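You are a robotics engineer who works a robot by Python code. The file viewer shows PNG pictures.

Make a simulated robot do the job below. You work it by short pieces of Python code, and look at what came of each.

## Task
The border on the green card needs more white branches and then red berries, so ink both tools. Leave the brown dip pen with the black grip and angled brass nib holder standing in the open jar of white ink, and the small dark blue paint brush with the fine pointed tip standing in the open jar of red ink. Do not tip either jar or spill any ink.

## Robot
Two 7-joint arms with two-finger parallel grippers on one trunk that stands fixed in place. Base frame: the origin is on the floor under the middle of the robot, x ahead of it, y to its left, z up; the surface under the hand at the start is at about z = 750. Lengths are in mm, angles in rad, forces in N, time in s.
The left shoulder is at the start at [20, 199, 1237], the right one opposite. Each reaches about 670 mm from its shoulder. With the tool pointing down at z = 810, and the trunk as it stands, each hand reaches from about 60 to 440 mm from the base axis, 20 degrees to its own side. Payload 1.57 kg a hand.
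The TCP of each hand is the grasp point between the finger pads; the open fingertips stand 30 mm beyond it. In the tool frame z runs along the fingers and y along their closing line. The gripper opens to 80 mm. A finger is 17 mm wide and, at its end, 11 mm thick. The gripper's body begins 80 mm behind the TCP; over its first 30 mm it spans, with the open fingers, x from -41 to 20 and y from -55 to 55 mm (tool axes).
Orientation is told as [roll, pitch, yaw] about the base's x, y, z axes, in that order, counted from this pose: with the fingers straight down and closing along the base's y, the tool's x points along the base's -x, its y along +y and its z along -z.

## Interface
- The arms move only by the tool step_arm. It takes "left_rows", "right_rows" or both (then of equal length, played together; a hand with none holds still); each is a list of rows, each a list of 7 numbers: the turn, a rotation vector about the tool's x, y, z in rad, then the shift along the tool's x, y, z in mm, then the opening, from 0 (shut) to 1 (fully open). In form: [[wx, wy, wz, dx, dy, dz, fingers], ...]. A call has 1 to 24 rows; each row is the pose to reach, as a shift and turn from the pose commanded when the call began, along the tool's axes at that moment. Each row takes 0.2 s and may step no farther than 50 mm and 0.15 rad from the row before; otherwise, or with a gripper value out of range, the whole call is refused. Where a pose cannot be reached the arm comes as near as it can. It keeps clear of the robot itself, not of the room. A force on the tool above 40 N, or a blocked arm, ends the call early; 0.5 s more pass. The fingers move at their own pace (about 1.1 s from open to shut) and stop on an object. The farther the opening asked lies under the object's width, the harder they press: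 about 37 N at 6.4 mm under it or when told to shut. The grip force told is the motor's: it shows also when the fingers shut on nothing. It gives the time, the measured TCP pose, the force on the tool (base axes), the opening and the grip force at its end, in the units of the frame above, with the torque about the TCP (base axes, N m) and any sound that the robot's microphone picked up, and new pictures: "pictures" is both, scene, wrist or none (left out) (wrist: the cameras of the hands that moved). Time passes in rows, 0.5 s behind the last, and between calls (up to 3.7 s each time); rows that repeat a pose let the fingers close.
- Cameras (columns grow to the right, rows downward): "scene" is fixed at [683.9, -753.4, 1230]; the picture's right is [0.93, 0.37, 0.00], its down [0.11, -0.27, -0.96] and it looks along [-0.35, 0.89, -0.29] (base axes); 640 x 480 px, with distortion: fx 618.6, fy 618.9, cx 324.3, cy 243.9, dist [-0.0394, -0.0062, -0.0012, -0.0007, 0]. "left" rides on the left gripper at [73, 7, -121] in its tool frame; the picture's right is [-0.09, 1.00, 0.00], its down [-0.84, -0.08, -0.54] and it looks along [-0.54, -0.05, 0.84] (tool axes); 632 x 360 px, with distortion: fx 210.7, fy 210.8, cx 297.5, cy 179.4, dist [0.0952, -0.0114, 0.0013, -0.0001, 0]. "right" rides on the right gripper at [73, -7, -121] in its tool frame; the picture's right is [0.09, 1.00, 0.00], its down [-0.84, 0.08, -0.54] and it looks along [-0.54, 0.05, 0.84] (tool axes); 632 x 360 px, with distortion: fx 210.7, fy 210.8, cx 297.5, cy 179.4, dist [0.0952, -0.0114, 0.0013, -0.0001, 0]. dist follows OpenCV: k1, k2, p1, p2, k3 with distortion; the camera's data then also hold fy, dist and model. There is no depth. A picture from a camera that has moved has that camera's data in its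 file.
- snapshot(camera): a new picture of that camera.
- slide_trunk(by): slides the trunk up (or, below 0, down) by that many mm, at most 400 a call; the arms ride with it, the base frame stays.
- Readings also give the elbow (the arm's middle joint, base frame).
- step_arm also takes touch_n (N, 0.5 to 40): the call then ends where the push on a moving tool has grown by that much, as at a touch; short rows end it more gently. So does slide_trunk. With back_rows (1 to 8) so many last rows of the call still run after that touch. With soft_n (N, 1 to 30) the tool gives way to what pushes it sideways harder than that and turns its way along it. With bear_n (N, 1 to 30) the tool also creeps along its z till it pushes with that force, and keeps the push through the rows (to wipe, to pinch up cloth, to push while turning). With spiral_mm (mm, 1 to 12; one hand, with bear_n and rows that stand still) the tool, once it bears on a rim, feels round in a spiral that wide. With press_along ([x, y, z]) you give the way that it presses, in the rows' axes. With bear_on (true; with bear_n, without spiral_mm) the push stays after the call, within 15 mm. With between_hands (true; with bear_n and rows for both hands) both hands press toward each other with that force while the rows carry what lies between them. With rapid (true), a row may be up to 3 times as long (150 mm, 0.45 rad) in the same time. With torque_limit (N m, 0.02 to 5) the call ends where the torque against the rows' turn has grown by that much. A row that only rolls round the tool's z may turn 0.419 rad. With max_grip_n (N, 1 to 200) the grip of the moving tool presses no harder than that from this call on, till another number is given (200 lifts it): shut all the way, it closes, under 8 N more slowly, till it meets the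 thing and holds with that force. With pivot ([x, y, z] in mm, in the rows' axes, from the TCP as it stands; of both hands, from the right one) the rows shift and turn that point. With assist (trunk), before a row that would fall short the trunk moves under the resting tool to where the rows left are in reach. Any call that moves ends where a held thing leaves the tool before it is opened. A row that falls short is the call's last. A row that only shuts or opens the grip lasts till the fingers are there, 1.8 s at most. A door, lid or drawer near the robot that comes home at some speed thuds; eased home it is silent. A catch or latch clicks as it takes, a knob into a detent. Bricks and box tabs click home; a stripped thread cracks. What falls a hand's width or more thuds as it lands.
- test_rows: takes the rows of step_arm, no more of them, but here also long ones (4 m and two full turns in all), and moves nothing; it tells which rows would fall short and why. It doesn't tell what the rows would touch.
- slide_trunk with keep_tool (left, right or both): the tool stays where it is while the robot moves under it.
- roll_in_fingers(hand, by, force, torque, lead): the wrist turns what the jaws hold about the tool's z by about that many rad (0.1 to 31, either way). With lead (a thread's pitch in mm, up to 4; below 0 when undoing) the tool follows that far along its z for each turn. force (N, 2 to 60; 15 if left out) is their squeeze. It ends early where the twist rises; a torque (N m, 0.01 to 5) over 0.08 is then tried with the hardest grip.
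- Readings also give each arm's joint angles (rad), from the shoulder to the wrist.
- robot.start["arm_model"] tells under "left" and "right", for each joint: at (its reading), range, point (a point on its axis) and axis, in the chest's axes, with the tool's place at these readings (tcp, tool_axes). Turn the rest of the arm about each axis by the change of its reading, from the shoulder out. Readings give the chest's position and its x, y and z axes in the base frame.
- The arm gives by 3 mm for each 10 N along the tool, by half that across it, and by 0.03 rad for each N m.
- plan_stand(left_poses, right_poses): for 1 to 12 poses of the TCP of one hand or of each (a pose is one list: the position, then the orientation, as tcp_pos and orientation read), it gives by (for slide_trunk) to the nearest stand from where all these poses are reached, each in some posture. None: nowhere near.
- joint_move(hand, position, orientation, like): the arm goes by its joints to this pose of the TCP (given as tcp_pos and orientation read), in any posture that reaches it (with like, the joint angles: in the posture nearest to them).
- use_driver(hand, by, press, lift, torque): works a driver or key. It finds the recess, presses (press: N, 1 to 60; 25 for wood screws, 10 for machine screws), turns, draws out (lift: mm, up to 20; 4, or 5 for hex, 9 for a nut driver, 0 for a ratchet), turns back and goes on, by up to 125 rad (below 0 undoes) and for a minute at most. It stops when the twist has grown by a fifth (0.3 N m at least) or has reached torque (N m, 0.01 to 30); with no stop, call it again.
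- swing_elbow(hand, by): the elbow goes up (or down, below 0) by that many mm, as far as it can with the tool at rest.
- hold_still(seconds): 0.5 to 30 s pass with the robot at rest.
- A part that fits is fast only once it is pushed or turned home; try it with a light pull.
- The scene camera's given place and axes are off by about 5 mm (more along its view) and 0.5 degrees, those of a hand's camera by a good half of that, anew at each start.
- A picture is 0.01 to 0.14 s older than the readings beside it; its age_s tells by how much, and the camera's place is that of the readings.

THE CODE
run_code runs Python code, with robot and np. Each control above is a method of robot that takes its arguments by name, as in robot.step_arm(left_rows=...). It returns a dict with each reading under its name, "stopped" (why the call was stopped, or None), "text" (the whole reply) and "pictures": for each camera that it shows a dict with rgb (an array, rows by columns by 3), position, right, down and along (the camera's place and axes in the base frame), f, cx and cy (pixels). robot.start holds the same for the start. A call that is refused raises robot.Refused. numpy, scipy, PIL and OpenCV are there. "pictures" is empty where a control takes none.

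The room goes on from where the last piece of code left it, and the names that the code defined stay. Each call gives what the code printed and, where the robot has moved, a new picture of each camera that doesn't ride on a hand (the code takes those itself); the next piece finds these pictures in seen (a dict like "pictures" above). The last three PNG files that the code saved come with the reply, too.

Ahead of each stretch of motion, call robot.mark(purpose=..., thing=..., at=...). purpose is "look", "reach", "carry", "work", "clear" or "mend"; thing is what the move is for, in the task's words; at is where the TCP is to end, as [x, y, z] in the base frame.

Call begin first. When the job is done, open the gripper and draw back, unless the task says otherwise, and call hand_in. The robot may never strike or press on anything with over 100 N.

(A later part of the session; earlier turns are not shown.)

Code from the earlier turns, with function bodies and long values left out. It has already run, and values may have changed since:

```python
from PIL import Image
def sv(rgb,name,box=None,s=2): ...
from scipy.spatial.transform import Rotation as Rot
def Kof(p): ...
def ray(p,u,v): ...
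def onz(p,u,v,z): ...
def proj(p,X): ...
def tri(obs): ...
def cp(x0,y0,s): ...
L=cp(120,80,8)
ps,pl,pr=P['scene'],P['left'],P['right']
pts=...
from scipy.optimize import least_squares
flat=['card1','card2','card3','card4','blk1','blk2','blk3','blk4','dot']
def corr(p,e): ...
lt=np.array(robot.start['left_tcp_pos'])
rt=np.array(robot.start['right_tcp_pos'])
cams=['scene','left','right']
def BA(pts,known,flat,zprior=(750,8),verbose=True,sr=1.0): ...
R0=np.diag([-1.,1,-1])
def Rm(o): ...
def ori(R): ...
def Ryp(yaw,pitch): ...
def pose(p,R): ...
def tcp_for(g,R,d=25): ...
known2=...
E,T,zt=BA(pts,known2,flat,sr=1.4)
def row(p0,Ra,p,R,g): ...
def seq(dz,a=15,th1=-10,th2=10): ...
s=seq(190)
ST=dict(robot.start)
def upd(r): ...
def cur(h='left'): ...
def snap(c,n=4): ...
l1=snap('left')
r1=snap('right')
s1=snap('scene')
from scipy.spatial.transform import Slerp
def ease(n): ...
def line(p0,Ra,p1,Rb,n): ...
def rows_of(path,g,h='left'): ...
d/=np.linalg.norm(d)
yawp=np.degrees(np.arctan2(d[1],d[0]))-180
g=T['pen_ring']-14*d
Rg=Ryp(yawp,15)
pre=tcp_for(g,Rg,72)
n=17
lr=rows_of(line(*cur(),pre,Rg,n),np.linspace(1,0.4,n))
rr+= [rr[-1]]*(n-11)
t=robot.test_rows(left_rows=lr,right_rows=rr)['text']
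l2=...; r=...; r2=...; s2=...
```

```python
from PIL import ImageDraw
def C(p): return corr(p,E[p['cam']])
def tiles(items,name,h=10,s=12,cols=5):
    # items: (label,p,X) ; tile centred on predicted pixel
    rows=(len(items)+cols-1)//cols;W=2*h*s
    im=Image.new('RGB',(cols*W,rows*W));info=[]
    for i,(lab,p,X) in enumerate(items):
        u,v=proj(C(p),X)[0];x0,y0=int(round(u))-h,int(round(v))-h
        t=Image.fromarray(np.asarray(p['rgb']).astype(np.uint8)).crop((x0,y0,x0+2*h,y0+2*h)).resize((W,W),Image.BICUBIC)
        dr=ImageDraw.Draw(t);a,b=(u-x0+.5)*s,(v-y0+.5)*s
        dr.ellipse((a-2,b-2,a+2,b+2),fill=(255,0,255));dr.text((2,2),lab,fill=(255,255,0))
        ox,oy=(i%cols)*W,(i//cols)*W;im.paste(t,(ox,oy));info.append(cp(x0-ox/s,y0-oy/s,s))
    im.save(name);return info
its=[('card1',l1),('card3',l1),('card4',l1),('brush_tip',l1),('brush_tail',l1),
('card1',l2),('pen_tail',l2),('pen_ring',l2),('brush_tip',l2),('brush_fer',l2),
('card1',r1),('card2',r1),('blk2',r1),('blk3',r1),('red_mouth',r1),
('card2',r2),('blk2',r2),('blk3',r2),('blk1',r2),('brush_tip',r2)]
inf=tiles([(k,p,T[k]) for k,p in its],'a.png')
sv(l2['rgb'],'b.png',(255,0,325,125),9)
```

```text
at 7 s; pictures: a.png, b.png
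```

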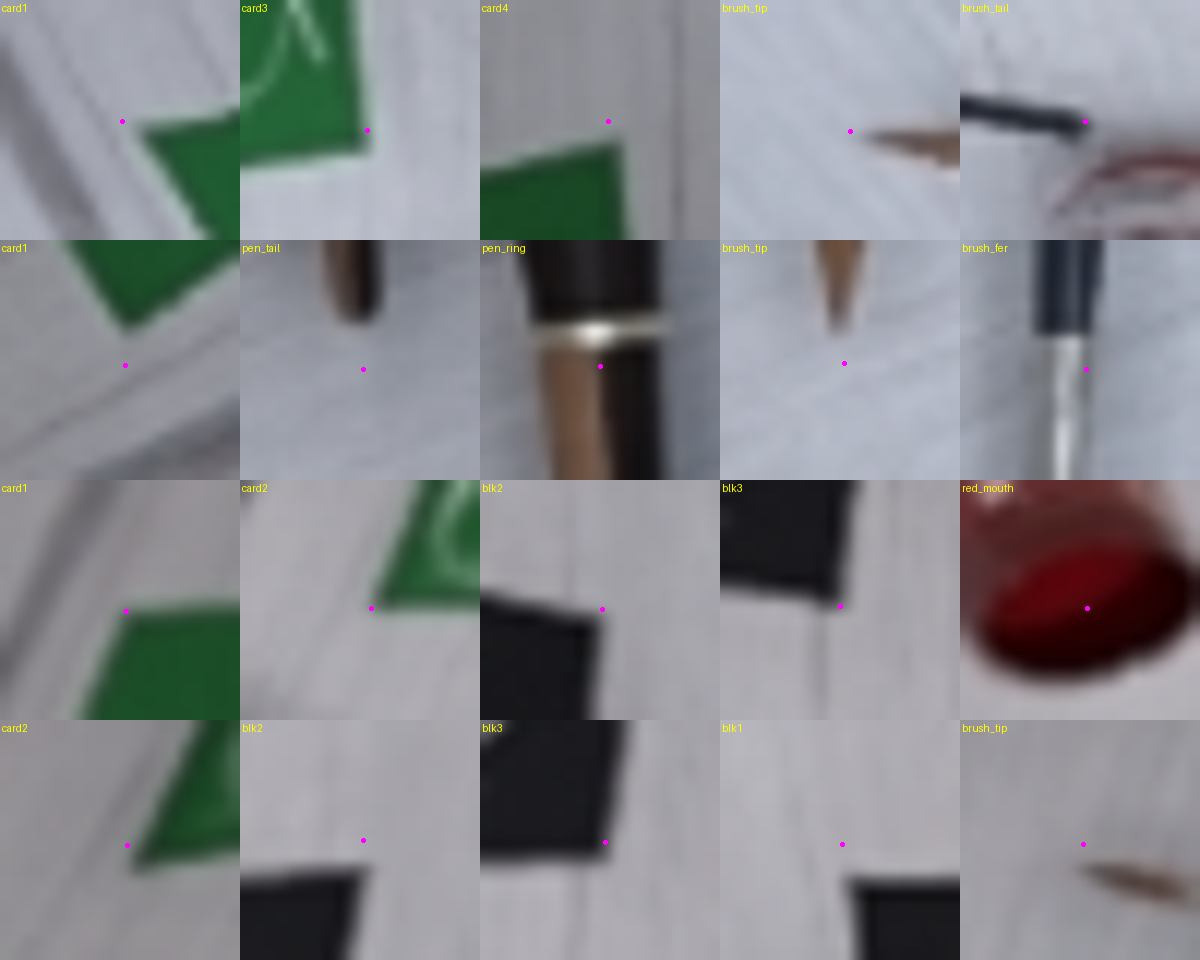

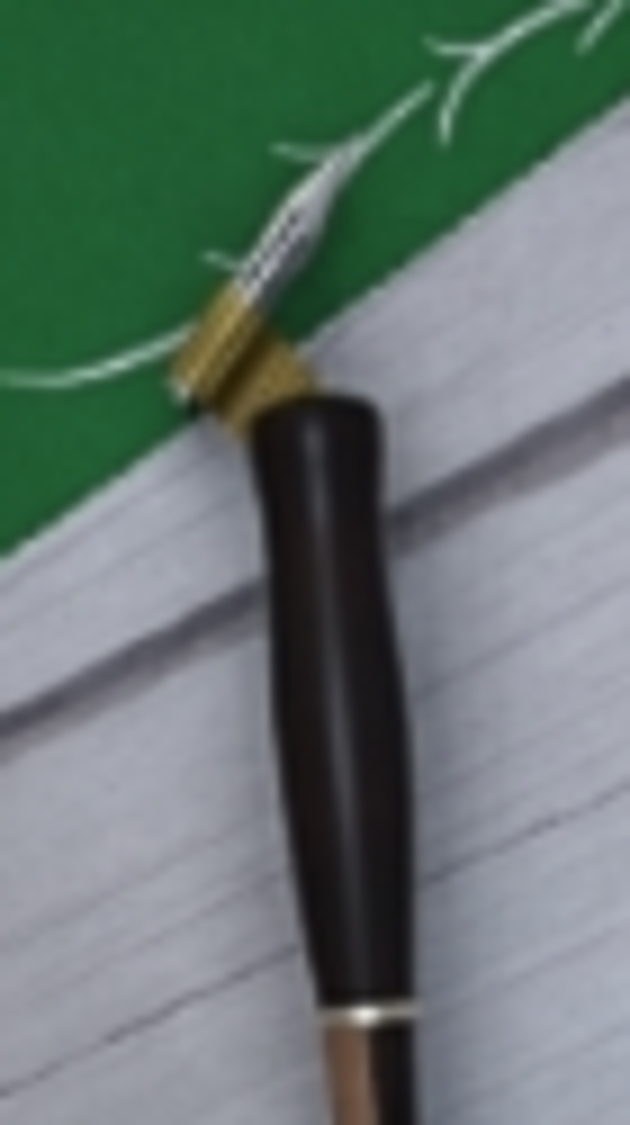

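```python
obs=[(134,130),(369,152),(620,141),(858,137),(1088,127),
(128,335),(355,322),(596,333),(838,338),(1065,335),
(124,611),(369,609),(602,620),(843,603),(1085,613),
(130,872),(370,868),(607,860),(844,877),(1076,866)]
for (k,p),f,o in zip(its,inf,obs):
    if k!='pen_ring': pts[k].append((p,*f(*o)))
Z=cp(255,0,9)
pts['pen_ring'].append((l2,*Z(368,1017)))
def proj(p,X):
    X=np.atleast_2d(np.array(X,float))-p['position']
    z=X@p['along'];x=X@p['right']/z;y=X@p['down']/z
    k1,k2,p1,p2,k3=p['dist'];r2_=x*x+y*y;m=1+k1*r2_+k2*r2_**2
    return np.stack([p['f']*(x*m+2*p1*x*y+p2*(r2_+2*x*x))+p['cx'],p['fy']*(y*m+p1*(r2_+2*y*y)+2*p2*x*y)+p['cy']],1)
def BA(pts,known,flat,zprior=(750,4),verbose=True,sr=1.4):
    keys=list(pts);ims={}
    for k in keys:
        for p,u,v in pts[k]:
            if p['cam']!='scene': ims[id(p)]=p
    ids=list(ims);nk=19+3*len(keys)
    x0=np.concatenate([np.zeros(18),[zprior[0]]]+[tri(pts[k])[0] for k in keys]+[np.zeros(6*len(ids))])
    def f(x,det=False):
        E={c:x[6*i:6*i+6] for i,c in enumerate(cams)};r=[];D={};cache={}
        N={j:x[nk+6*i:nk+6*i+6] for i,j in enumerate(ids)}
        def C(p):
            if id(p) not in cache: cache[id(p)]=corr(p,E[p['cam']]+N.get(id(p),0))
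            return cache[id(p)]
        for i,k in enumerate(keys):
            X=x[19+3*i:22+3*i];D[k]=[]
            for p,u,v in pts[k]:
                e=proj(C(p),X)[0]-[u,v];r+=list(e/0.35);D[k].append(e.round(1).tolist())
            if k in flat: r.append((X[2]-x[18])/0.3)
        for j,(p,u,v,X) in enumerate(known):
            e=proj(corr(p,E[p['cam']]),X)[0]-[u,v];r+=list(e/(0.6 if p['cam']=='scene' else 2.0));D['kn%d'%j]=e.round(1)
        r+=list(E['scene']/(sr*np.array([.007,.007,.007,4,4,8])))
        for c in cams[1:]: r+=list(E[c]/(sr*np.array([.005,.005,.005,2.5,2.5,4])))
        for j in ids: r+=list(N[j]/np.array([.0015]*3+[.8]*3))
        r.append((x[18]-zprior[0])/zprior[1])
        return (E,D,N) if det else np.array(r)
    s=least_squares(f,x0,loss='soft_l1',f_scale=2,x_scale='jac')
    E,D,N=f(s.x,True);T={k:s.x[19+3*i:22+3*i] for i,k in enumerate(keys)}
    for j in ids: ims[j]['N']=N[j]
    if verbose:
        for c in cams: print(c,np.degrees(E[c][:3]),E[c][3:])
        for j in ids: print(' ',ims[j]['cam'],np.degrees(N[j][:3]),N[j][3:])
        print('zt',s.x[18],'+-',np.sqrt(np.linalg.inv(s.jac.T@s.jac)[18,18]),'cost',s.cost)
        for k in D: print(k,T.get(k),D[k])
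    return E,T,s.x[18]
E,T,zt=BA(pts,known2,flat)
def CN(p): return corr(p,E[p['cam']]+p.get('N',0))
for p in (l1,l2,r1,r2): print(p['R'].T@(p['position']-p['tcp']),p['R'].T@p['along']*100,p['R'].T@p['right']*100)
its2=[('',s1,l1['tcp']+l1['R']@[0,y,30]) for y in(-45.5,45.5)]+[('',s1,r1['tcp']+r1['R']@[0,y,30]) for y in(-45.5,45.5)]+[('',s2,l2['tcp']+l2['R']@[0,y,30]) for y in(-21.5,21.5)]+[('',s2,r2['tcp']+r2['R']@[0,y,30]) for y in(-45.5,45.5)]
inf2=tiles(its2,'a.png',h=14,s=10,cols=4)
```

```text
scene [-0.56  0.13 -0.12] [-0.62  3.6  -4.72]
left [-0.25 -0.22 -0.1 ] [2.62 1.71 7.95]
right [-0.05  0.12 -0.07] [ 1.95 -1.33 -2.61]
  left [-0.01 -0.01  0.07] [0.35 0.1  0.4 ]
  right [-0.02  0.03  0.02] [ 0.23  0.73 -0.14]
  left [-0.04  0.02 -0.02] [ 0.35  1.18 -0.88]
  left [ 0.03 -0.   -0.06] [ 0.03 -0.76  0.45]
  right [ 0.04 -0.   -0.05] [-0.04 -0.89  0.2 ]
  right [-0.03 -0.01  0.03] [ 0.21  0.4  -0.1 ]
zt 750.5577838631133 +- 0.9981282949986312 cost 38.05295773129419
pen_tail [333.19  58.22 752.62] [[0.1, 0.0], [0.4, -0.0], [0.2, -0.3], [0.1, 0.4]]
pen_ring [371.05 166.24 757.06] [[-0.9, -0.1], [0.4, 0.7], [-0.3, -0.1], [-0.0, -0.0]]
pen_gripend [387.34 213.83 757.05] [[-0.6, 0.1], [0.2, 0.3], [0.0, 0.1]]
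brush_tip [425.57  88.16 754.19] [[0.3, 0.2], [-0.3, -0.1], [-0.3, -0.0], [-0.1, 0.0], [-0.1, -0.2], [0.2, 0.1]]
brush_fer [437.52 121.41 754.88] [[-0.6, 0.1], [0.3, -0.1], [0.2, 0.1], [0.2, 0.1]]
brush_tail [488.99 261.9  750.97] [[0.1, -0.1], [0.0, -0.2], [-0.2, -0.1], [0.0, 0.1]]
red_mouth [509.72 269.07 791.59] [[0.3, -0.1], [-0.2, -0.1], [-0.0, -0.1], [0.0, -0.1]]
white_mouth [377.76 421.82 791.47] [[0.1, -0.3], [0.1, -0.2], [-0.2, 0.0]]
card1 [317.06 212.48 750.5 ] [[-0.2, -0.1], [-0.1, 0.2], [0.0, -0.5], [0.1, 0.1], [-0.1, 0.0], [-0.0, 0.2]]
card2 [450.68 227.43 750.79] [[0.2, 0.3], [0.2, -0.3], [-0.1, 0.0], [0.0, 0.1], [-0.1, -0.3]]
card3 [430.61 406.72 750.74] [[0.2, 0.1], [-0.0, 0.0], [-0.2, 0.3], [0.0, -0.6]]
card4 [297.49 392.09 750.37] [[0.1, -0.1], [-0.4, 0.1], [0.7, 0.1], [-0.1, 0.0]]
blk1 [ 292.22 -154.96  750.6 ] [[-0.0, 0.1], [-0.1, 0.2], [0.1, -0.1]]
blk2 [302.65  -7.73 750.64] [[0.1, 0.0], [0.3, 0.0], [-0.0, 0.1], [0.2, -0.3], [-0.3, 0.1]]
blk3 [406.56 -15.02 750.46] [[-0.1, -0.1], [0.2, 0.3], [-0.2, -0.4], [-0.1, 0.3], [0.0, -0.0]]
blk4 [ 396.11 -162.86  750.51] [[-0.3, -0.2], [-0.3, 0.3], [0.2, 0.0]]
dot [ 448.86 -184.85  750.44] [[0.2, -0.1], [0.1, 0.0], [-0.3, -0.0]]
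pencil [246.61   8.78 753.52] [[0.6, 0.2], [0.1, -0.1], [-0.2, -0.1]]
lid [618.51 349.42 759.34] [[-0.0, 0.0], [-0.0, 0.2], [0.0, -0.2]]
pad [302.42 813.35 756.77] [[-0.1, 0.1], [0.0, 0.1]]
kn0 None [-0.1  0.1]
kn1 None [ 0.2 -0.2]
kn2 None [0.1 0.1]
kn3 None [ 0.1 -0.1]
kn4 None [-1.2 -0.2]
kn5 None [-0.4 -0.4]
kn6 None [-1.5 -0.1]
kn7 None [ 0.3 -0.7]
kn8 None [-0.5 -0.8]
kn9 None [-0.1 -0.7]
kn10 None [-0.8 -0.1]
kn11 None [-0.1 -0.1]
[  72.28    6.78 -122.28] [-53.96  -4.85  84.05] [-9.36 99.56 -0.26]
[  73.16    6.96 -120.81] [-53.73  -5.05  84.19] [-9.27 99.56  0.06]
[  72.3    -8.38 -121.41] [-53.79   5.09  84.16] [ 9.39 99.56 -0.02]
[  71.83   -8.55 -121.82] [-53.89   4.96  84.09] [ 9.26 99.58  0.05]
at 7 s; pictures: a.png
```

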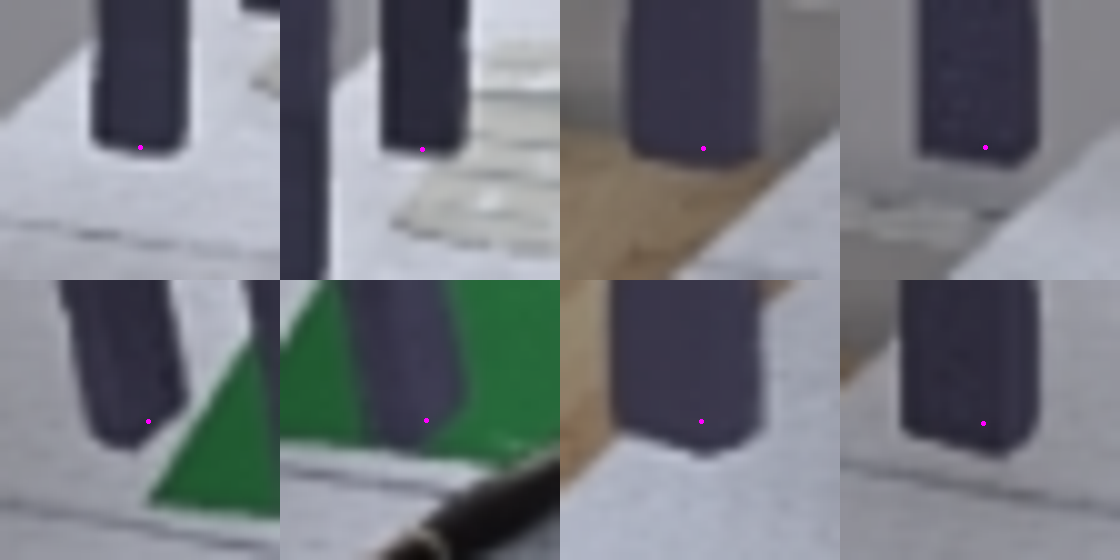

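```python
d=T['pen_gripend']-T['pen_tail'];d/=np.linalg.norm(d);lat=np.cross(d,[0,0,1]);lat/=np.linalg.norm(lat)
for nm,px,z in [('tip',(345,143),753),('heel',(168,380),754),('fl front',(228,288),754),('gl',(251,425),757),('gr',(384,415),757),('bl',(274,730),757),('br',(412,730),757),('sl',(326,1050),757),('sr',(417,1050),757)]:
    X=onz(CN(l2),*Z(*px),z)-T['pen_ring'];print(nm,round(X@d,1),round(X@lat,1))
print('tip tri',tri([(CN(l2),*Z(345,143)),(CN(pl),*L(935,418)),(CN(ps),*cp(335,305,16)(630,266))]))
g=T['pen_ring']-14*d
p0,Ra=cur();print('in tool',Ra.T@(g-p0),Ra.T@d)
Rg=Ryp(np.degrees(np.arctan2(d[1],d[0]))-180,15);tg=tcp_for(g,Rg,27);print(g,tg)
robot.mark(purpose='reach',thing='brown dip pen',at=tg.tolist())
r=upd(robot.step_arm(left_rows=rows_of(line(p0,Ra,tg,Rg,6),np.linspace(.38,.25,6))));print(r['text'])
l3=snap('left');sv(l3['rgb'],'a.png',(200,0,400,270),4)
```

```text
tip 69.6 4.5
heel 54.2 -13.0
fl front 60.3 -6.8
gl 49.6 -5.7
gr 49.2 6.1
bl 25.8 -6.4
br 24.6 6.5
sl -2.7 -4.4
sr -3.5 4.6
tip tri (array([398.23, 230.57, 755.46]), [array([-0.1, -1.3]), array([-0.7, -0.8]), array([0.8, 0. ])])
in tool [ 0.74  1.66 71.01] [ 0.97 -0.    0.23]
[366.45 153.02 756.69] [364.15 146.42 782.77]
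t: 8.5
left_tcp_pos: [364.9, 144.9, 782.6]
left_orientation: [-0.002, 0.261, -1.907]
left_ft_force: [0.4, -0.1, 0.0]
left_torque: [-0.01, 0.01, -0.03]
left_finger_gap: 20.3
left_gripper_force: 0.0
left_joint angles: [1.414, 0.487, -1.609, 1.665, 1.251, -1.672, -0.719]
left_elbow: [240.8, 289.2, 1013.6]
right_tcp_pos: [377.1, -100.4, 917.9]
right_orientation: [-0.001, 0.001, -0.17]
right_ft_force: [-0.2, 0.2, 0.6]
right_torque: [-0.02, 0.01, 0.04]
right_finger_gap: 80.1
right_gripper_force: 0.1
right_joint angles: [1.618, 0.414, -1.311, 1.456, -1.557, 1.855, -1.922]
right_elbow: [247.6, -272.8, 1066.1]
left joints allow a turn about the tool's z of: [2.269, -3.84]
trunk travel left (down, up): [-422.0, 818.0]
chest position: [-0.2, -0.2, 1046.7]
chest axes: [[1.0, 0.0, -0.0001], [0.0, 1.0, 0.0], [0.0001, 0.0, 1.0]]
at 8 s; pictures: scene, a.png
```

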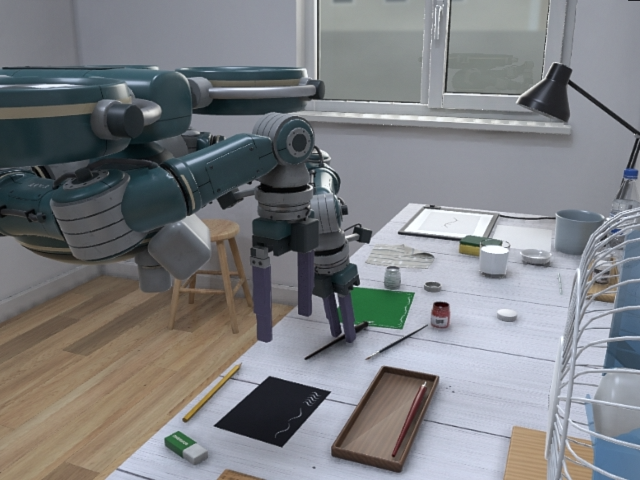

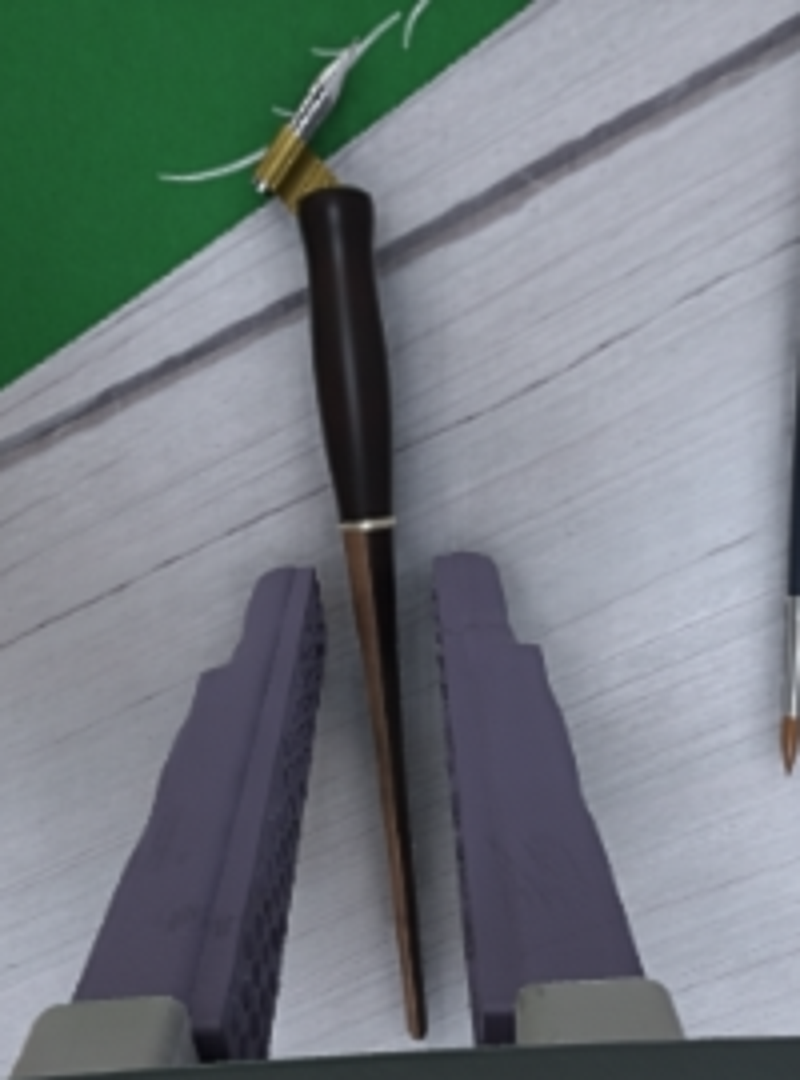

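```python
r=upd(robot.step_arm(left_rows=[[0,0,0,0,0,0,0]],max_grip_n=20));print(r['text'])
l4=snap('left');sv(l4['rgb'],'a.png',(200,0,400,270),4)
```

```text
t: 9.6
left_tcp_pos: [364.9, 145.0, 782.6]
left_orientation: [-0.002, 0.261, -1.907]
left_ft_force: [0.5, -0.2, 0.2]
left_mean force: [0.11, -0.35, 0.09]
left_torque: [0.03, -0.03, -0.03]
left_finger_gap: 7.4
left_gripper_force: 26.9
left_joint angles: [1.414, 0.487, -1.609, 1.665, 1.251, -1.672, -0.719]
left_elbow: [240.8, 289.2, 1013.6]
right_tcp_pos: [377.2, -100.4, 917.9]
right_orientation: [-0.001, 0.001, -0.17]
right_ft_force: [0.8, 0.4, -0.4]
right_mean force: [-0.12, -0.22, -0.18]
right_torque: [0.0, 0.01, 0.02]
right_finger_gap: 80.1
right_gripper_force: 0.2
right_joint angles: [1.618, 0.414, -1.311, 1.456, -1.557, 1.855, -1.922]
right_elbow: [247.6, -272.8, 1066.1]
left joints allow a turn about the tool's z of: [2.269, -3.84]
trunk travel left (down, up): [-422.0, 818.0]
chest position: [-0.2, -0.2, 1046.6]
chest axes: [[1.0, 0.0, 0.0], [0.0, 1.0, 0.0], [0.0, 0.0, 1.0]]
at 10 s; pictures: scene, a.png
```

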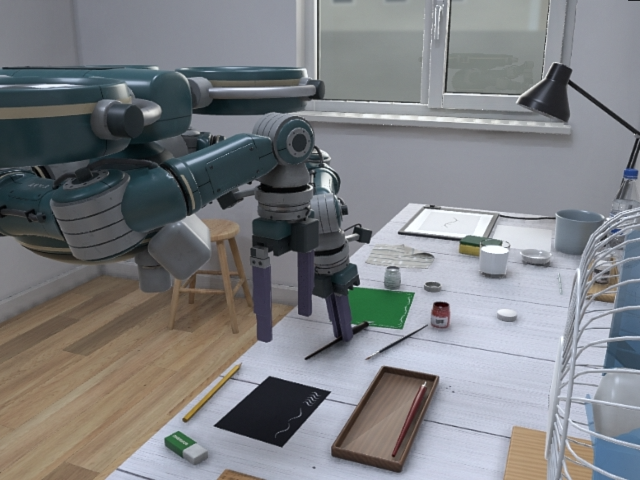

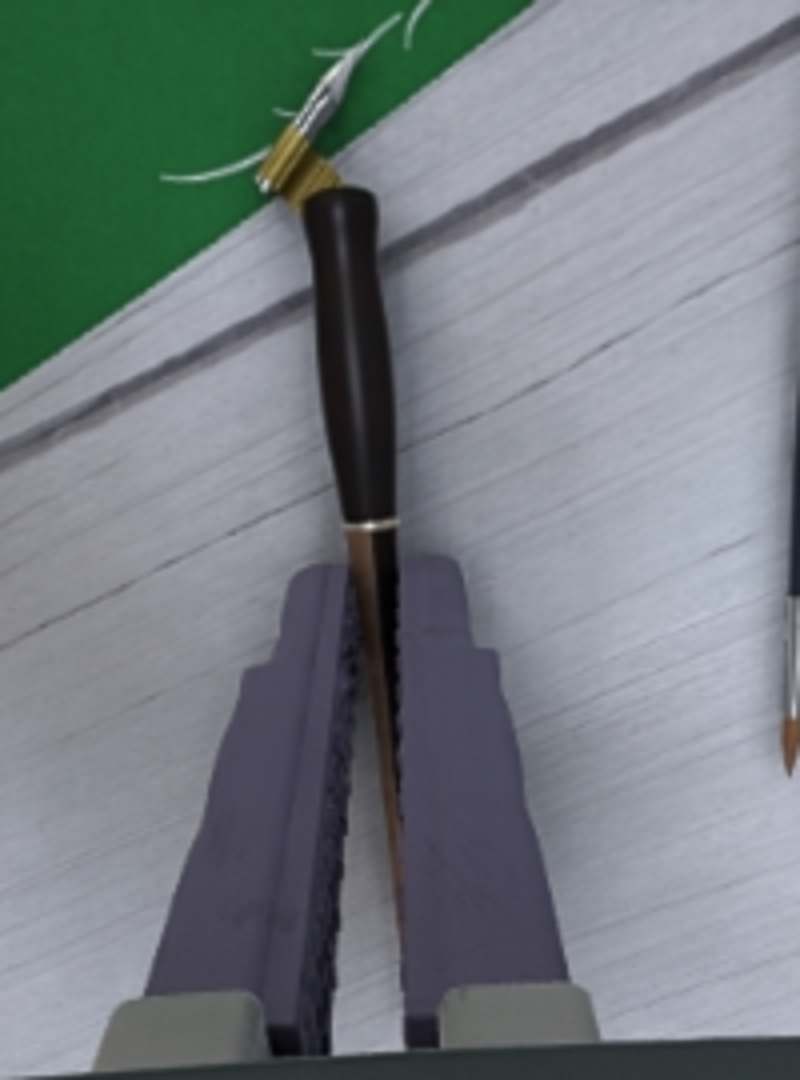

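```python
p0,Ra=cur()
ax_t=Ra.T@d;ax_t[1]=0;ax_t/=np.linalg.norm(ax_t)
ring_t=Ra.T@(T['pen_ring']-p0);print(ring_t,ax_t);ring_t[1]=0
G_t=ring_t-14*ax_t
head_t=ring_t+70*ax_t+np.array([0,-3.3,0])   # middle of the head's width, at nib-tip level
a=np.degrees(np.arctan2(ax_t[2],ax_t[0]));th1=-10
Rv=Ryp(th1,-90+a);print(a,Rv@ax_t)
pv=T['white_mouth']+[0,0,13]-Rv@head_t
def bez(P,t):
    P=[np.array(q,float) for q in P]
    while len(P)>1: P=[(1-t)*u+t*v for u,v in zip(P[:-1],P[1:])]
    return P[0]
def trap(n,i0,i1,ramp=3):
    w=np.array([0 if (i<i0 or i>=i1) else min(1,(i-i0+1)/ramp,(i1-i)/ramp) for i in range(n)],float)
    return np.cumsum(w)/w.sum()
G0=p0+Ra@G_t;G1=pv+Rv@G_t
n=24;sl=Slerp([0,1],Rot.from_matrix([Ra,Rv]))
path=[]
for t,u in zip(trap(n,0,n,3),trap(n,2,n-1,3)):
    R=sl(min(u,1)).as_matrix();G=bez([G0,G0+[0,0,130],G1+[-5,-25,60],G1],t);path.append((G-R@G_t,R))
for p,R in path: print(p.round(0),'nib',(p+R@head_t).round(0),'tail',(p+R@(ring_t-115*ax_t)).round(0),'cam',(p+R@[90,7,-121]).round(0),'wrist',(p+R@[0,0,-210]).round(0))
lr=rows_of(path,0);print(robot.test_rows(left_rows=lr)['text'])
```

```text
[14.74 -1.14 30.37] [0.97 0.   0.23]
13.413834583218451 [ 0. -0. -1.]
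[365. 145. 788.] nib [392. 233. 765.] tail [334.  57. 760.] cam [390. 195. 929.] wrist [347.  94. 991.]
[365. 146. 800.] nib [392. 235. 776.] tail [334.  59. 771.] cam [390. 197. 940.] wrist [ 347.   95. 1003.]
[365. 151. 816.] nib [390. 239. 791.] tail [337.  62. 790.] cam [387. 206. 956.] wrist [ 345.  105. 1020.]
[364. 160. 832.] nib [387. 247. 803.] tail [341.  68. 810.] cam [379. 222. 969.] wrist [ 340.  123. 1038.]
[364. 170. 847.] nib [382. 257. 811.] tail [348.  76. 831.] cam [367. 245. 978.] wrist [ 332.  149. 1053.]
[363. 183. 861.] nib [377. 268. 819.] tail [354.  87. 852.] cam [355. 268. 986.] wrist [ 322.  176. 1067.]
[362. 198. 873.] nib [372. 280. 825.] tail [360. 101. 872.] cam [342. 291. 990.] wrist [ 312.  204. 1077.]
[361. 214. 884.] nib [368. 292. 830.] tail [366. 117. 891.] cam [330. 314. 993.] wrist [ 301.  232. 1085.]
[360. 231. 894.] nib [365. 305. 835.] tail [371. 135. 909.] cam [317. 337. 992.] wrist [ 289.  260. 1090.]
[359. 249. 903.] nib [362. 318. 838.] tail [376. 156. 926.] cam [304. 359. 990.] wrist [ 276.  288. 1092.]
[358. 267. 910.] nib [360. 331. 840.] tail [380. 178. 941.] cam [291. 379. 986.] wrist [ 264.  315. 1091.]
[358. 286. 917.] nib [358. 344. 841.] tail [384. 201. 956.] cam [279. 399. 979.] wrist [ 251.  341. 1089.]
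[357. 304. 921.] nib [357. 356. 842.] tail [386. 225. 968.] cam [268. 416. 971.] wrist [ 238.  365. 1083.]
[356. 322. 925.] nib [356. 368. 841.] tail [388. 249. 980.] cam [257. 431. 961.] wrist [ 225.  388. 1076.]
[355. 340. 927.] nib [357. 379. 840.] tail [390. 274. 989.] cam [248. 444. 950.] wrist [ 213.  408. 1066.]
[354. 357. 928.] nib [358. 388. 838.] tail [390. 298. 996.] cam [239. 454. 937.] wrist [ 201.  425. 1055.]
[353. 373. 927.] nib [359. 397. 835.] tail [ 390.  322. 1002.] cam [232. 462. 924.] wrist [ 190.  439. 1041.]
[353. 387. 925.] nib [362. 404. 832.] tail [ 389.  345. 1005.] cam [226. 467. 909.] wrist [ 180.  450. 1026.]
[352. 399. 922.] nib [365. 410. 828.] tail [ 387.  367. 1007.] cam [221. 469. 894.] wrist [ 171.  458. 1009.]
[352. 410. 917.] nib [368. 414. 823.] tail [ 385.  387. 1006.] cam [218. 468. 877.] wrist [163. 463. 991.]
[352. 419. 911.] nib [372. 417. 818.] tail [ 381.  405. 1002.] cam [217. 463. 861.] wrist [156. 464. 972.]
[352. 425. 904.] nib [376. 419. 812.] tail [379. 418. 997.] cam [217. 461. 847.] wrist [153. 464. 957.]
[352. 428. 899.] nib [378. 421. 807.] tail [378. 424. 992.] cam [217. 459. 839.] wrist [151. 464. 947.]
[353. 430. 896.] nib [378. 422. 804.] tail [378. 425. 989.] cam [217. 461. 836.] wrist [151. 465. 945.]
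left hand would fall short: row 9, 10, 11, 12, 13, 14, 15, 16, 17, 18, 19, 20, 21 (row 9: the arm would meet the robot's body; short by 12.0 mm and 0.07 rad; another posture of the arm reaches the last pose; with assist the robot looks for a place from which the rows are in reach)
at 10 s; pictures: scene
```

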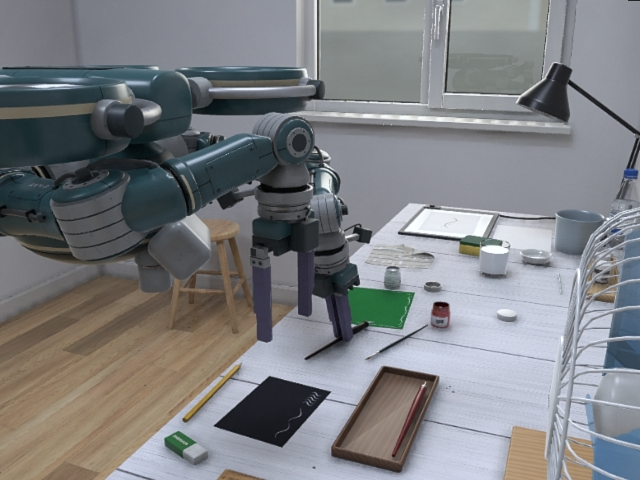

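```python
def penpath(th1,c1,c2,n=24):
    Rv=Ryp(th1,-90+a);pv=T['white_mouth']+[0,0,13]-Rv@head_t
    G0=p0+Ra@G_t;G1=pv+Rv@G_t;sl=Slerp([0,1],Rot.from_matrix([Ra,Rv]));path=[]
    for t,u in zip(trap(n,0,n,3),trap(n,2,n-1,3)):
        R=sl(min(u,1)).as_matrix();G=bez([G0,G0+c1,G1+c2,G1],t);path.append((G-R@G_t,R))
    return path
for th1 in (-10,-25):
  for c1,c2 in [([0,0,90],[0,-25,25]),([10,0,90],[50,-20,25]),([15,0,100],[80,-10,25])]:
    path=penpath(th1,c1,c2)
    print(th1,c1,c2,robot.test_rows(left_rows=rows_of(path,0))['text'])
    pv,Rv=path[-1];Rl=Ryp(th1,-90+a+28);pl_=T['white_mouth']+[-12,3,-36]-Rl@head_t
    print('   then',robot.test_rows(left_rows=rows_of(path[1::2]+[(pv-[0,0,48],Rv),(pl_,Rl),(pl_-70*Rl[:,2],Rl)],0))['text'])
```

```text
-10 [0, 0, 90] [0, -25, 25] every row is in reach
   then every row is in reach
-10 [10, 0, 90] [50, -20, 25] every row is in reach
   then every row is in reach
-10 [15, 0, 100] [80, -10, 25] every row is in reach
   then every row is in reach
-25 [0, 0, 90] [0, -25, 25] every row is in reach
   then left hand would fall short: row 13 (row 13: joint 3, 5 at its end (1 is at the shoulder); short by 11.0 mm and 0.0 rad; another posture of the arm reaches the last pose; with assist the robot looks for a place from which the rows are in reach)
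-25 [10, 0, 90] [50, -20, 25] every row is in reach
   then left hand would fall short: row 13 (row 13: joint 3, 5 at its end (1 is at the shoulder); short by 11.0 mm and 0.0 rad; another posture of the arm reaches the last pose; with assist the robot looks for a place from which the rows are in reach)
-25 [15, 0, 100] [80, -10, 25] every row is in reach
   then left hand would fall short: row 13 (row 13: joint 3, 5 at its end (1 is at the shoulder); short by 11.0 mm and 0.0 rad; another posture of the arm reaches the last pose; with assist the robot looks for a place from which the rows are in reach)
at 10 s; pictures: scene
```

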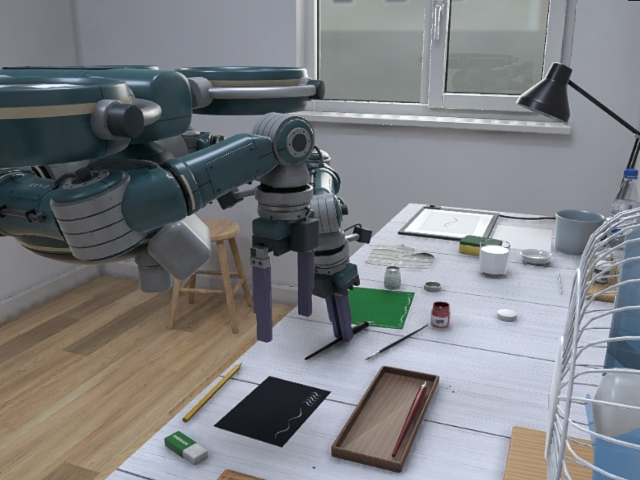

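```python
for th1 in (-10,-3,5,12):
    path=penpath(th1,[10,0,95],[35,-20,35])
    print(th1,robot.test_rows(left_rows=rows_of(path,0))['text'])
    pv,Rv=path[-1];Rl=Ryp(th1,-90+a+33);pl_=T['white_mouth']+[-14,3,-36]-Rl@head_t
    for dz in (55,75):
        print('   then',dz,robot.test_rows(left_rows=rows_of(path[1::2]+[(pv-[0,0,dz],Rv),(pl_,Rl),(pl_-70*Rl[:,2],Rl),(np.array([370,290,860]),Ryp(30,-25)),(np.array([452,163,830]),Ryp(70,0)),(np.array([452,163,780]),Ryp(70,0))],0))['text'])
print([ (p+R@head_t).round(0).tolist() for p,R in path[-10:]])
```

```text
-10 every row is in reach
   then 55 every row is in reach
   then 75 every row is in reach
-3 every row is in reach
   then 55 left hand would fall short: row 14, 15, 16, 17, 18 (row 14: the arm would meet the robot's body; short by 16.0 mm and 0.244 rad; another posture of the arm reaches the last pose; with assist the robot looks for a place from which the rows are in reach)
   then 75 left hand would fall short: row 16 (row 16: the arm would meet the robot's body; short by 24.0 mm and 0.105 rad; another posture of the arm reaches the last pose; with assist the robot looks for a place from which the rows are in reach)
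5 every row is in reach
   then 55 left hand would fall short: row 16 (row 16: the arm would meet the robot's body; short by 28.0 mm and 0.105 rad; another posture of the arm reaches the last pose; with assist the robot looks for a place from which the rows are in reach)
   then 75 left hand would fall short: row 13, 14, 15 (row 13: joint 2, 3 at its end (1 is at the shoulder); short by 4.0 mm and 0.0 rad; another posture of the arm reaches the last pose; with assist the robot looks for a place from which the rows are in reach)
12 every row is in reach
   then 55 every row is in reach
   then 75 every row is in reach
[[369.0, 380.0, 821.0], [370.0, 389.0, 821.0], [372.0, 398.0, 820.0], [374.0, 405.0, 818.0], [376.0, 411.0, 816.0], [378.0, 415.0, 814.0], [380.0, 417.0, 812.0], [380.0, 420.0, 809.0], [379.0, 421.0, 806.0], [378.0, 422.0, 804.0]]
at 10 s; pictures: scene
```

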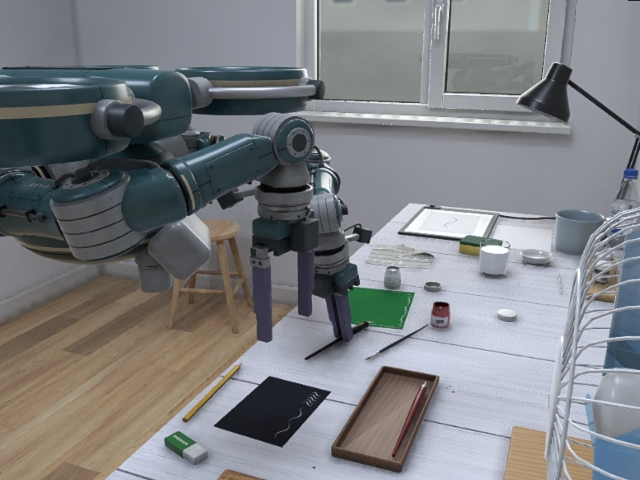

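```python
th1=-10;path=penpath(th1,[10,0,95],[35,-20,35]);pv,Rv=path[-1]
print(pv,ori(Rv),[(p+R@head_t).round(0).tolist() for p,R in path[-10:]])
robot.mark(purpose='carry',thing='brown dip pen',at=pv.tolist())
r=upd(robot.step_arm(left_rows=rows_of(path,0)));print(r['text'])
l5=snap('left');s5=snap('scene',6);r5=snap('right')
sv(l5['rgb'],'a.png');sv(s5['rgb'],'b.png',(350,205,430,295),11);sv(r5['rgb'],'c.png',(472,0,632,200),5)
```

```text
[352.6  429.6  895.86] [ 0.   -1.34 -0.17] [[377.0, 381.0, 820.0], [378.0, 391.0, 820.0], [378.0, 399.0, 819.0], [379.0, 406.0, 818.0], [380.0, 412.0, 816.0], [381.0, 416.0, 814.0], [382.0, 418.0, 812.0], [381.0, 420.0, 809.0], [379.0, 421.0, 806.0], [378.0, 422.0, 804.0]]
t: 14.7
left_tcp_pos: [352.3, 429.6, 898.0]
left_orientation: [0.025, -1.339, -0.197]
left_ft_force: [-0.3, -0.2, -0.4]
left_torque: [0.01, 0.01, -0.02]
left_finger_gap: 7.5
left_gripper_force: 27.1
left_joint angles: [2.054, 2.096, -2.238, 1.885, 2.522, -0.288, -1.311]
left_elbow: [-63.3, 415.7, 986.6]
right_tcp_pos: [377.2, -100.3, 917.9]
right_orientation: [-0.003, 0.002, -0.169]
right_ft_force: [-0.2, 0.0, 0.7]
right_torque: [-0.02, 0.0, 0.01]
right_finger_gap: 80.1
right_gripper_force: 0.1
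right_joint angles: [1.618, 0.414, -1.311, 1.457, -1.559, 1.854, -1.922]
right_elbow: [247.6, -272.8, 1066.1]
left joints allow a turn about the tool's z of: [2.094, -4.538]
trunk travel left (down, up): [-422.0, 818.0]
chest position: [-0.2, -0.2, 1046.8]
chest axes: [[1.0, 0.0, 0.0], [0.0, 1.0, 0.0], [0.0, 0.0, 1.0]]
at 15 s; pictures: scene, a.png, b.png, c.png
```

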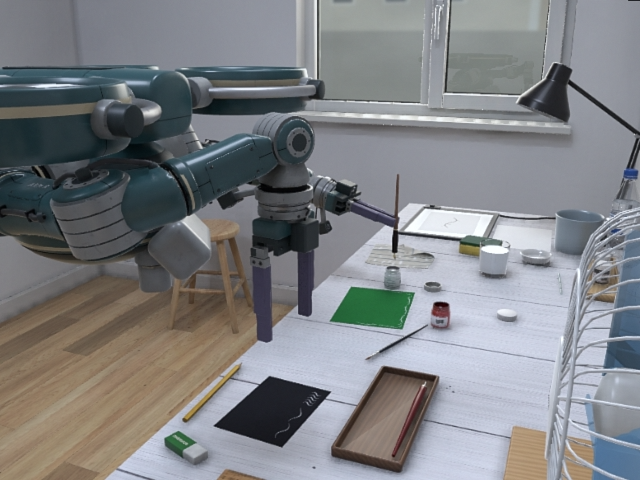

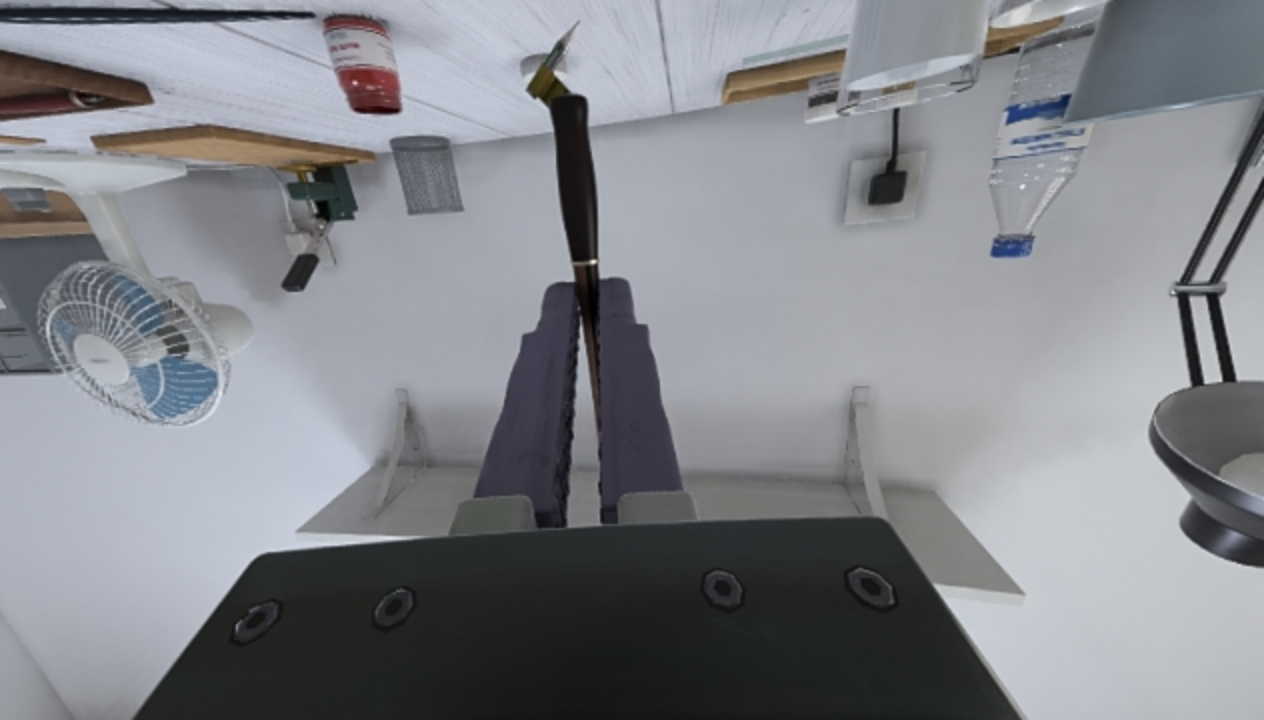

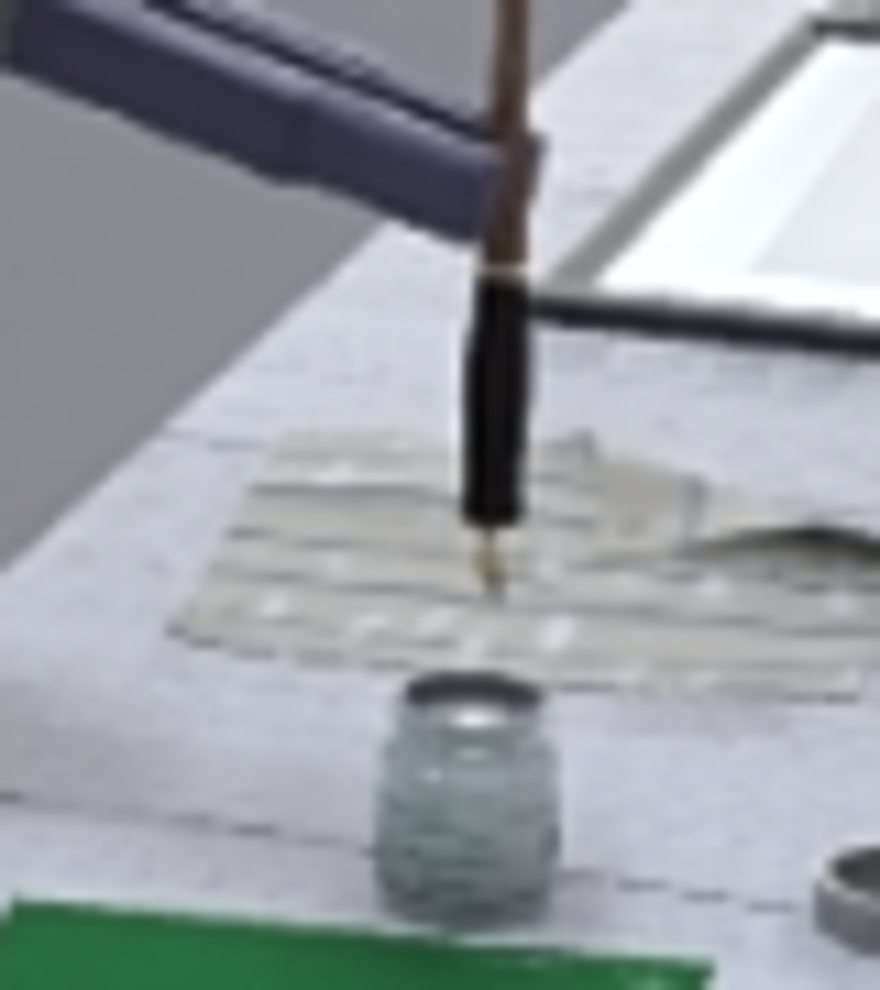

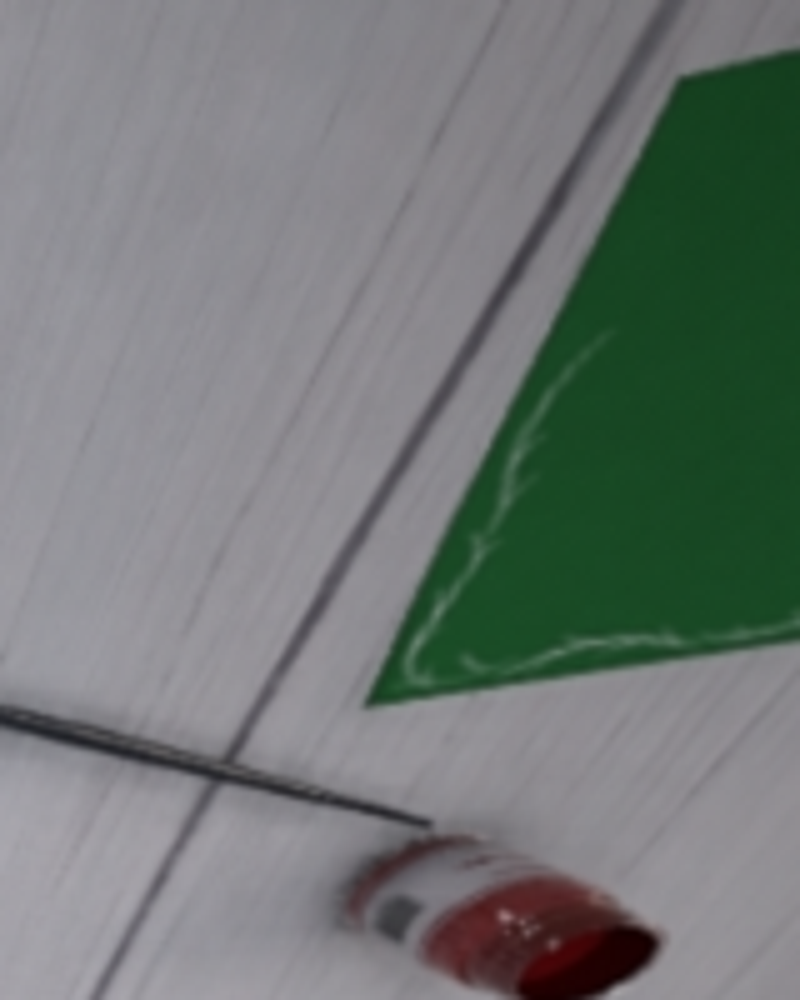

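```python
def overlay(p,box,s,name,P3=(),circles=(),cam=None):
    q=cam or C(p)
    im=Image.fromarray(np.clip(p['rgb'],0,255).astype(np.uint8)).crop(box);im=im.resize((im.width*s,im.height*s),Image.BICUBIC);dr=ImageDraw.Draw(im)
    def dot(X,c,k=2):
        u,v=proj(q,X)[0];a_,b_=(u-box[0]+.5)*s,(v-box[1]+.5)*s;dr.ellipse((a_-k,b_-k,a_+k,b_+k),fill=c)
    for X in P3: dot(X,(255,0,255),3)
    for c,rad in circles:
        for t in np.linspace(0,2*np.pi,24,endpoint=False): dot(np.array(c)+rad*np.array([np.cos(t),np.sin(t),0]),(255,200,0),1.5)
    im.save(name)
p1,R1=cur();W=T['white_mouth']
overlay(s5,(372,225,412,295),14,'a.png',[p1+R1@(ring_t+k*ax_t) for k in (0,25,49.5,70)],[(W,14),([W[0],W[1],752],16),([W[0],W[1],770],17)])
overlay(l5,(250,0,320,70),14,'b.png',[p1+R1@(ring_t+k*ax_t) for k in (0,25,49.5,70)],[(W,14)])
RM=T['red_mouth']
overlay(l5,(140,0,220,70),12,'c.png',[T['brush_tail']],[(RM,14.5),([RM[0],RM[1],752],16)])
print(p1+R1@head_t,R1@ax_t,R1.T@(l5['position']-p1))
```

```text
[377.77 422.34 806.66] [ 0.    0.01 -1.  ] [  73.79    6.29 -122.27]
at 15 s; pictures: a.png, b.png, c.png
```

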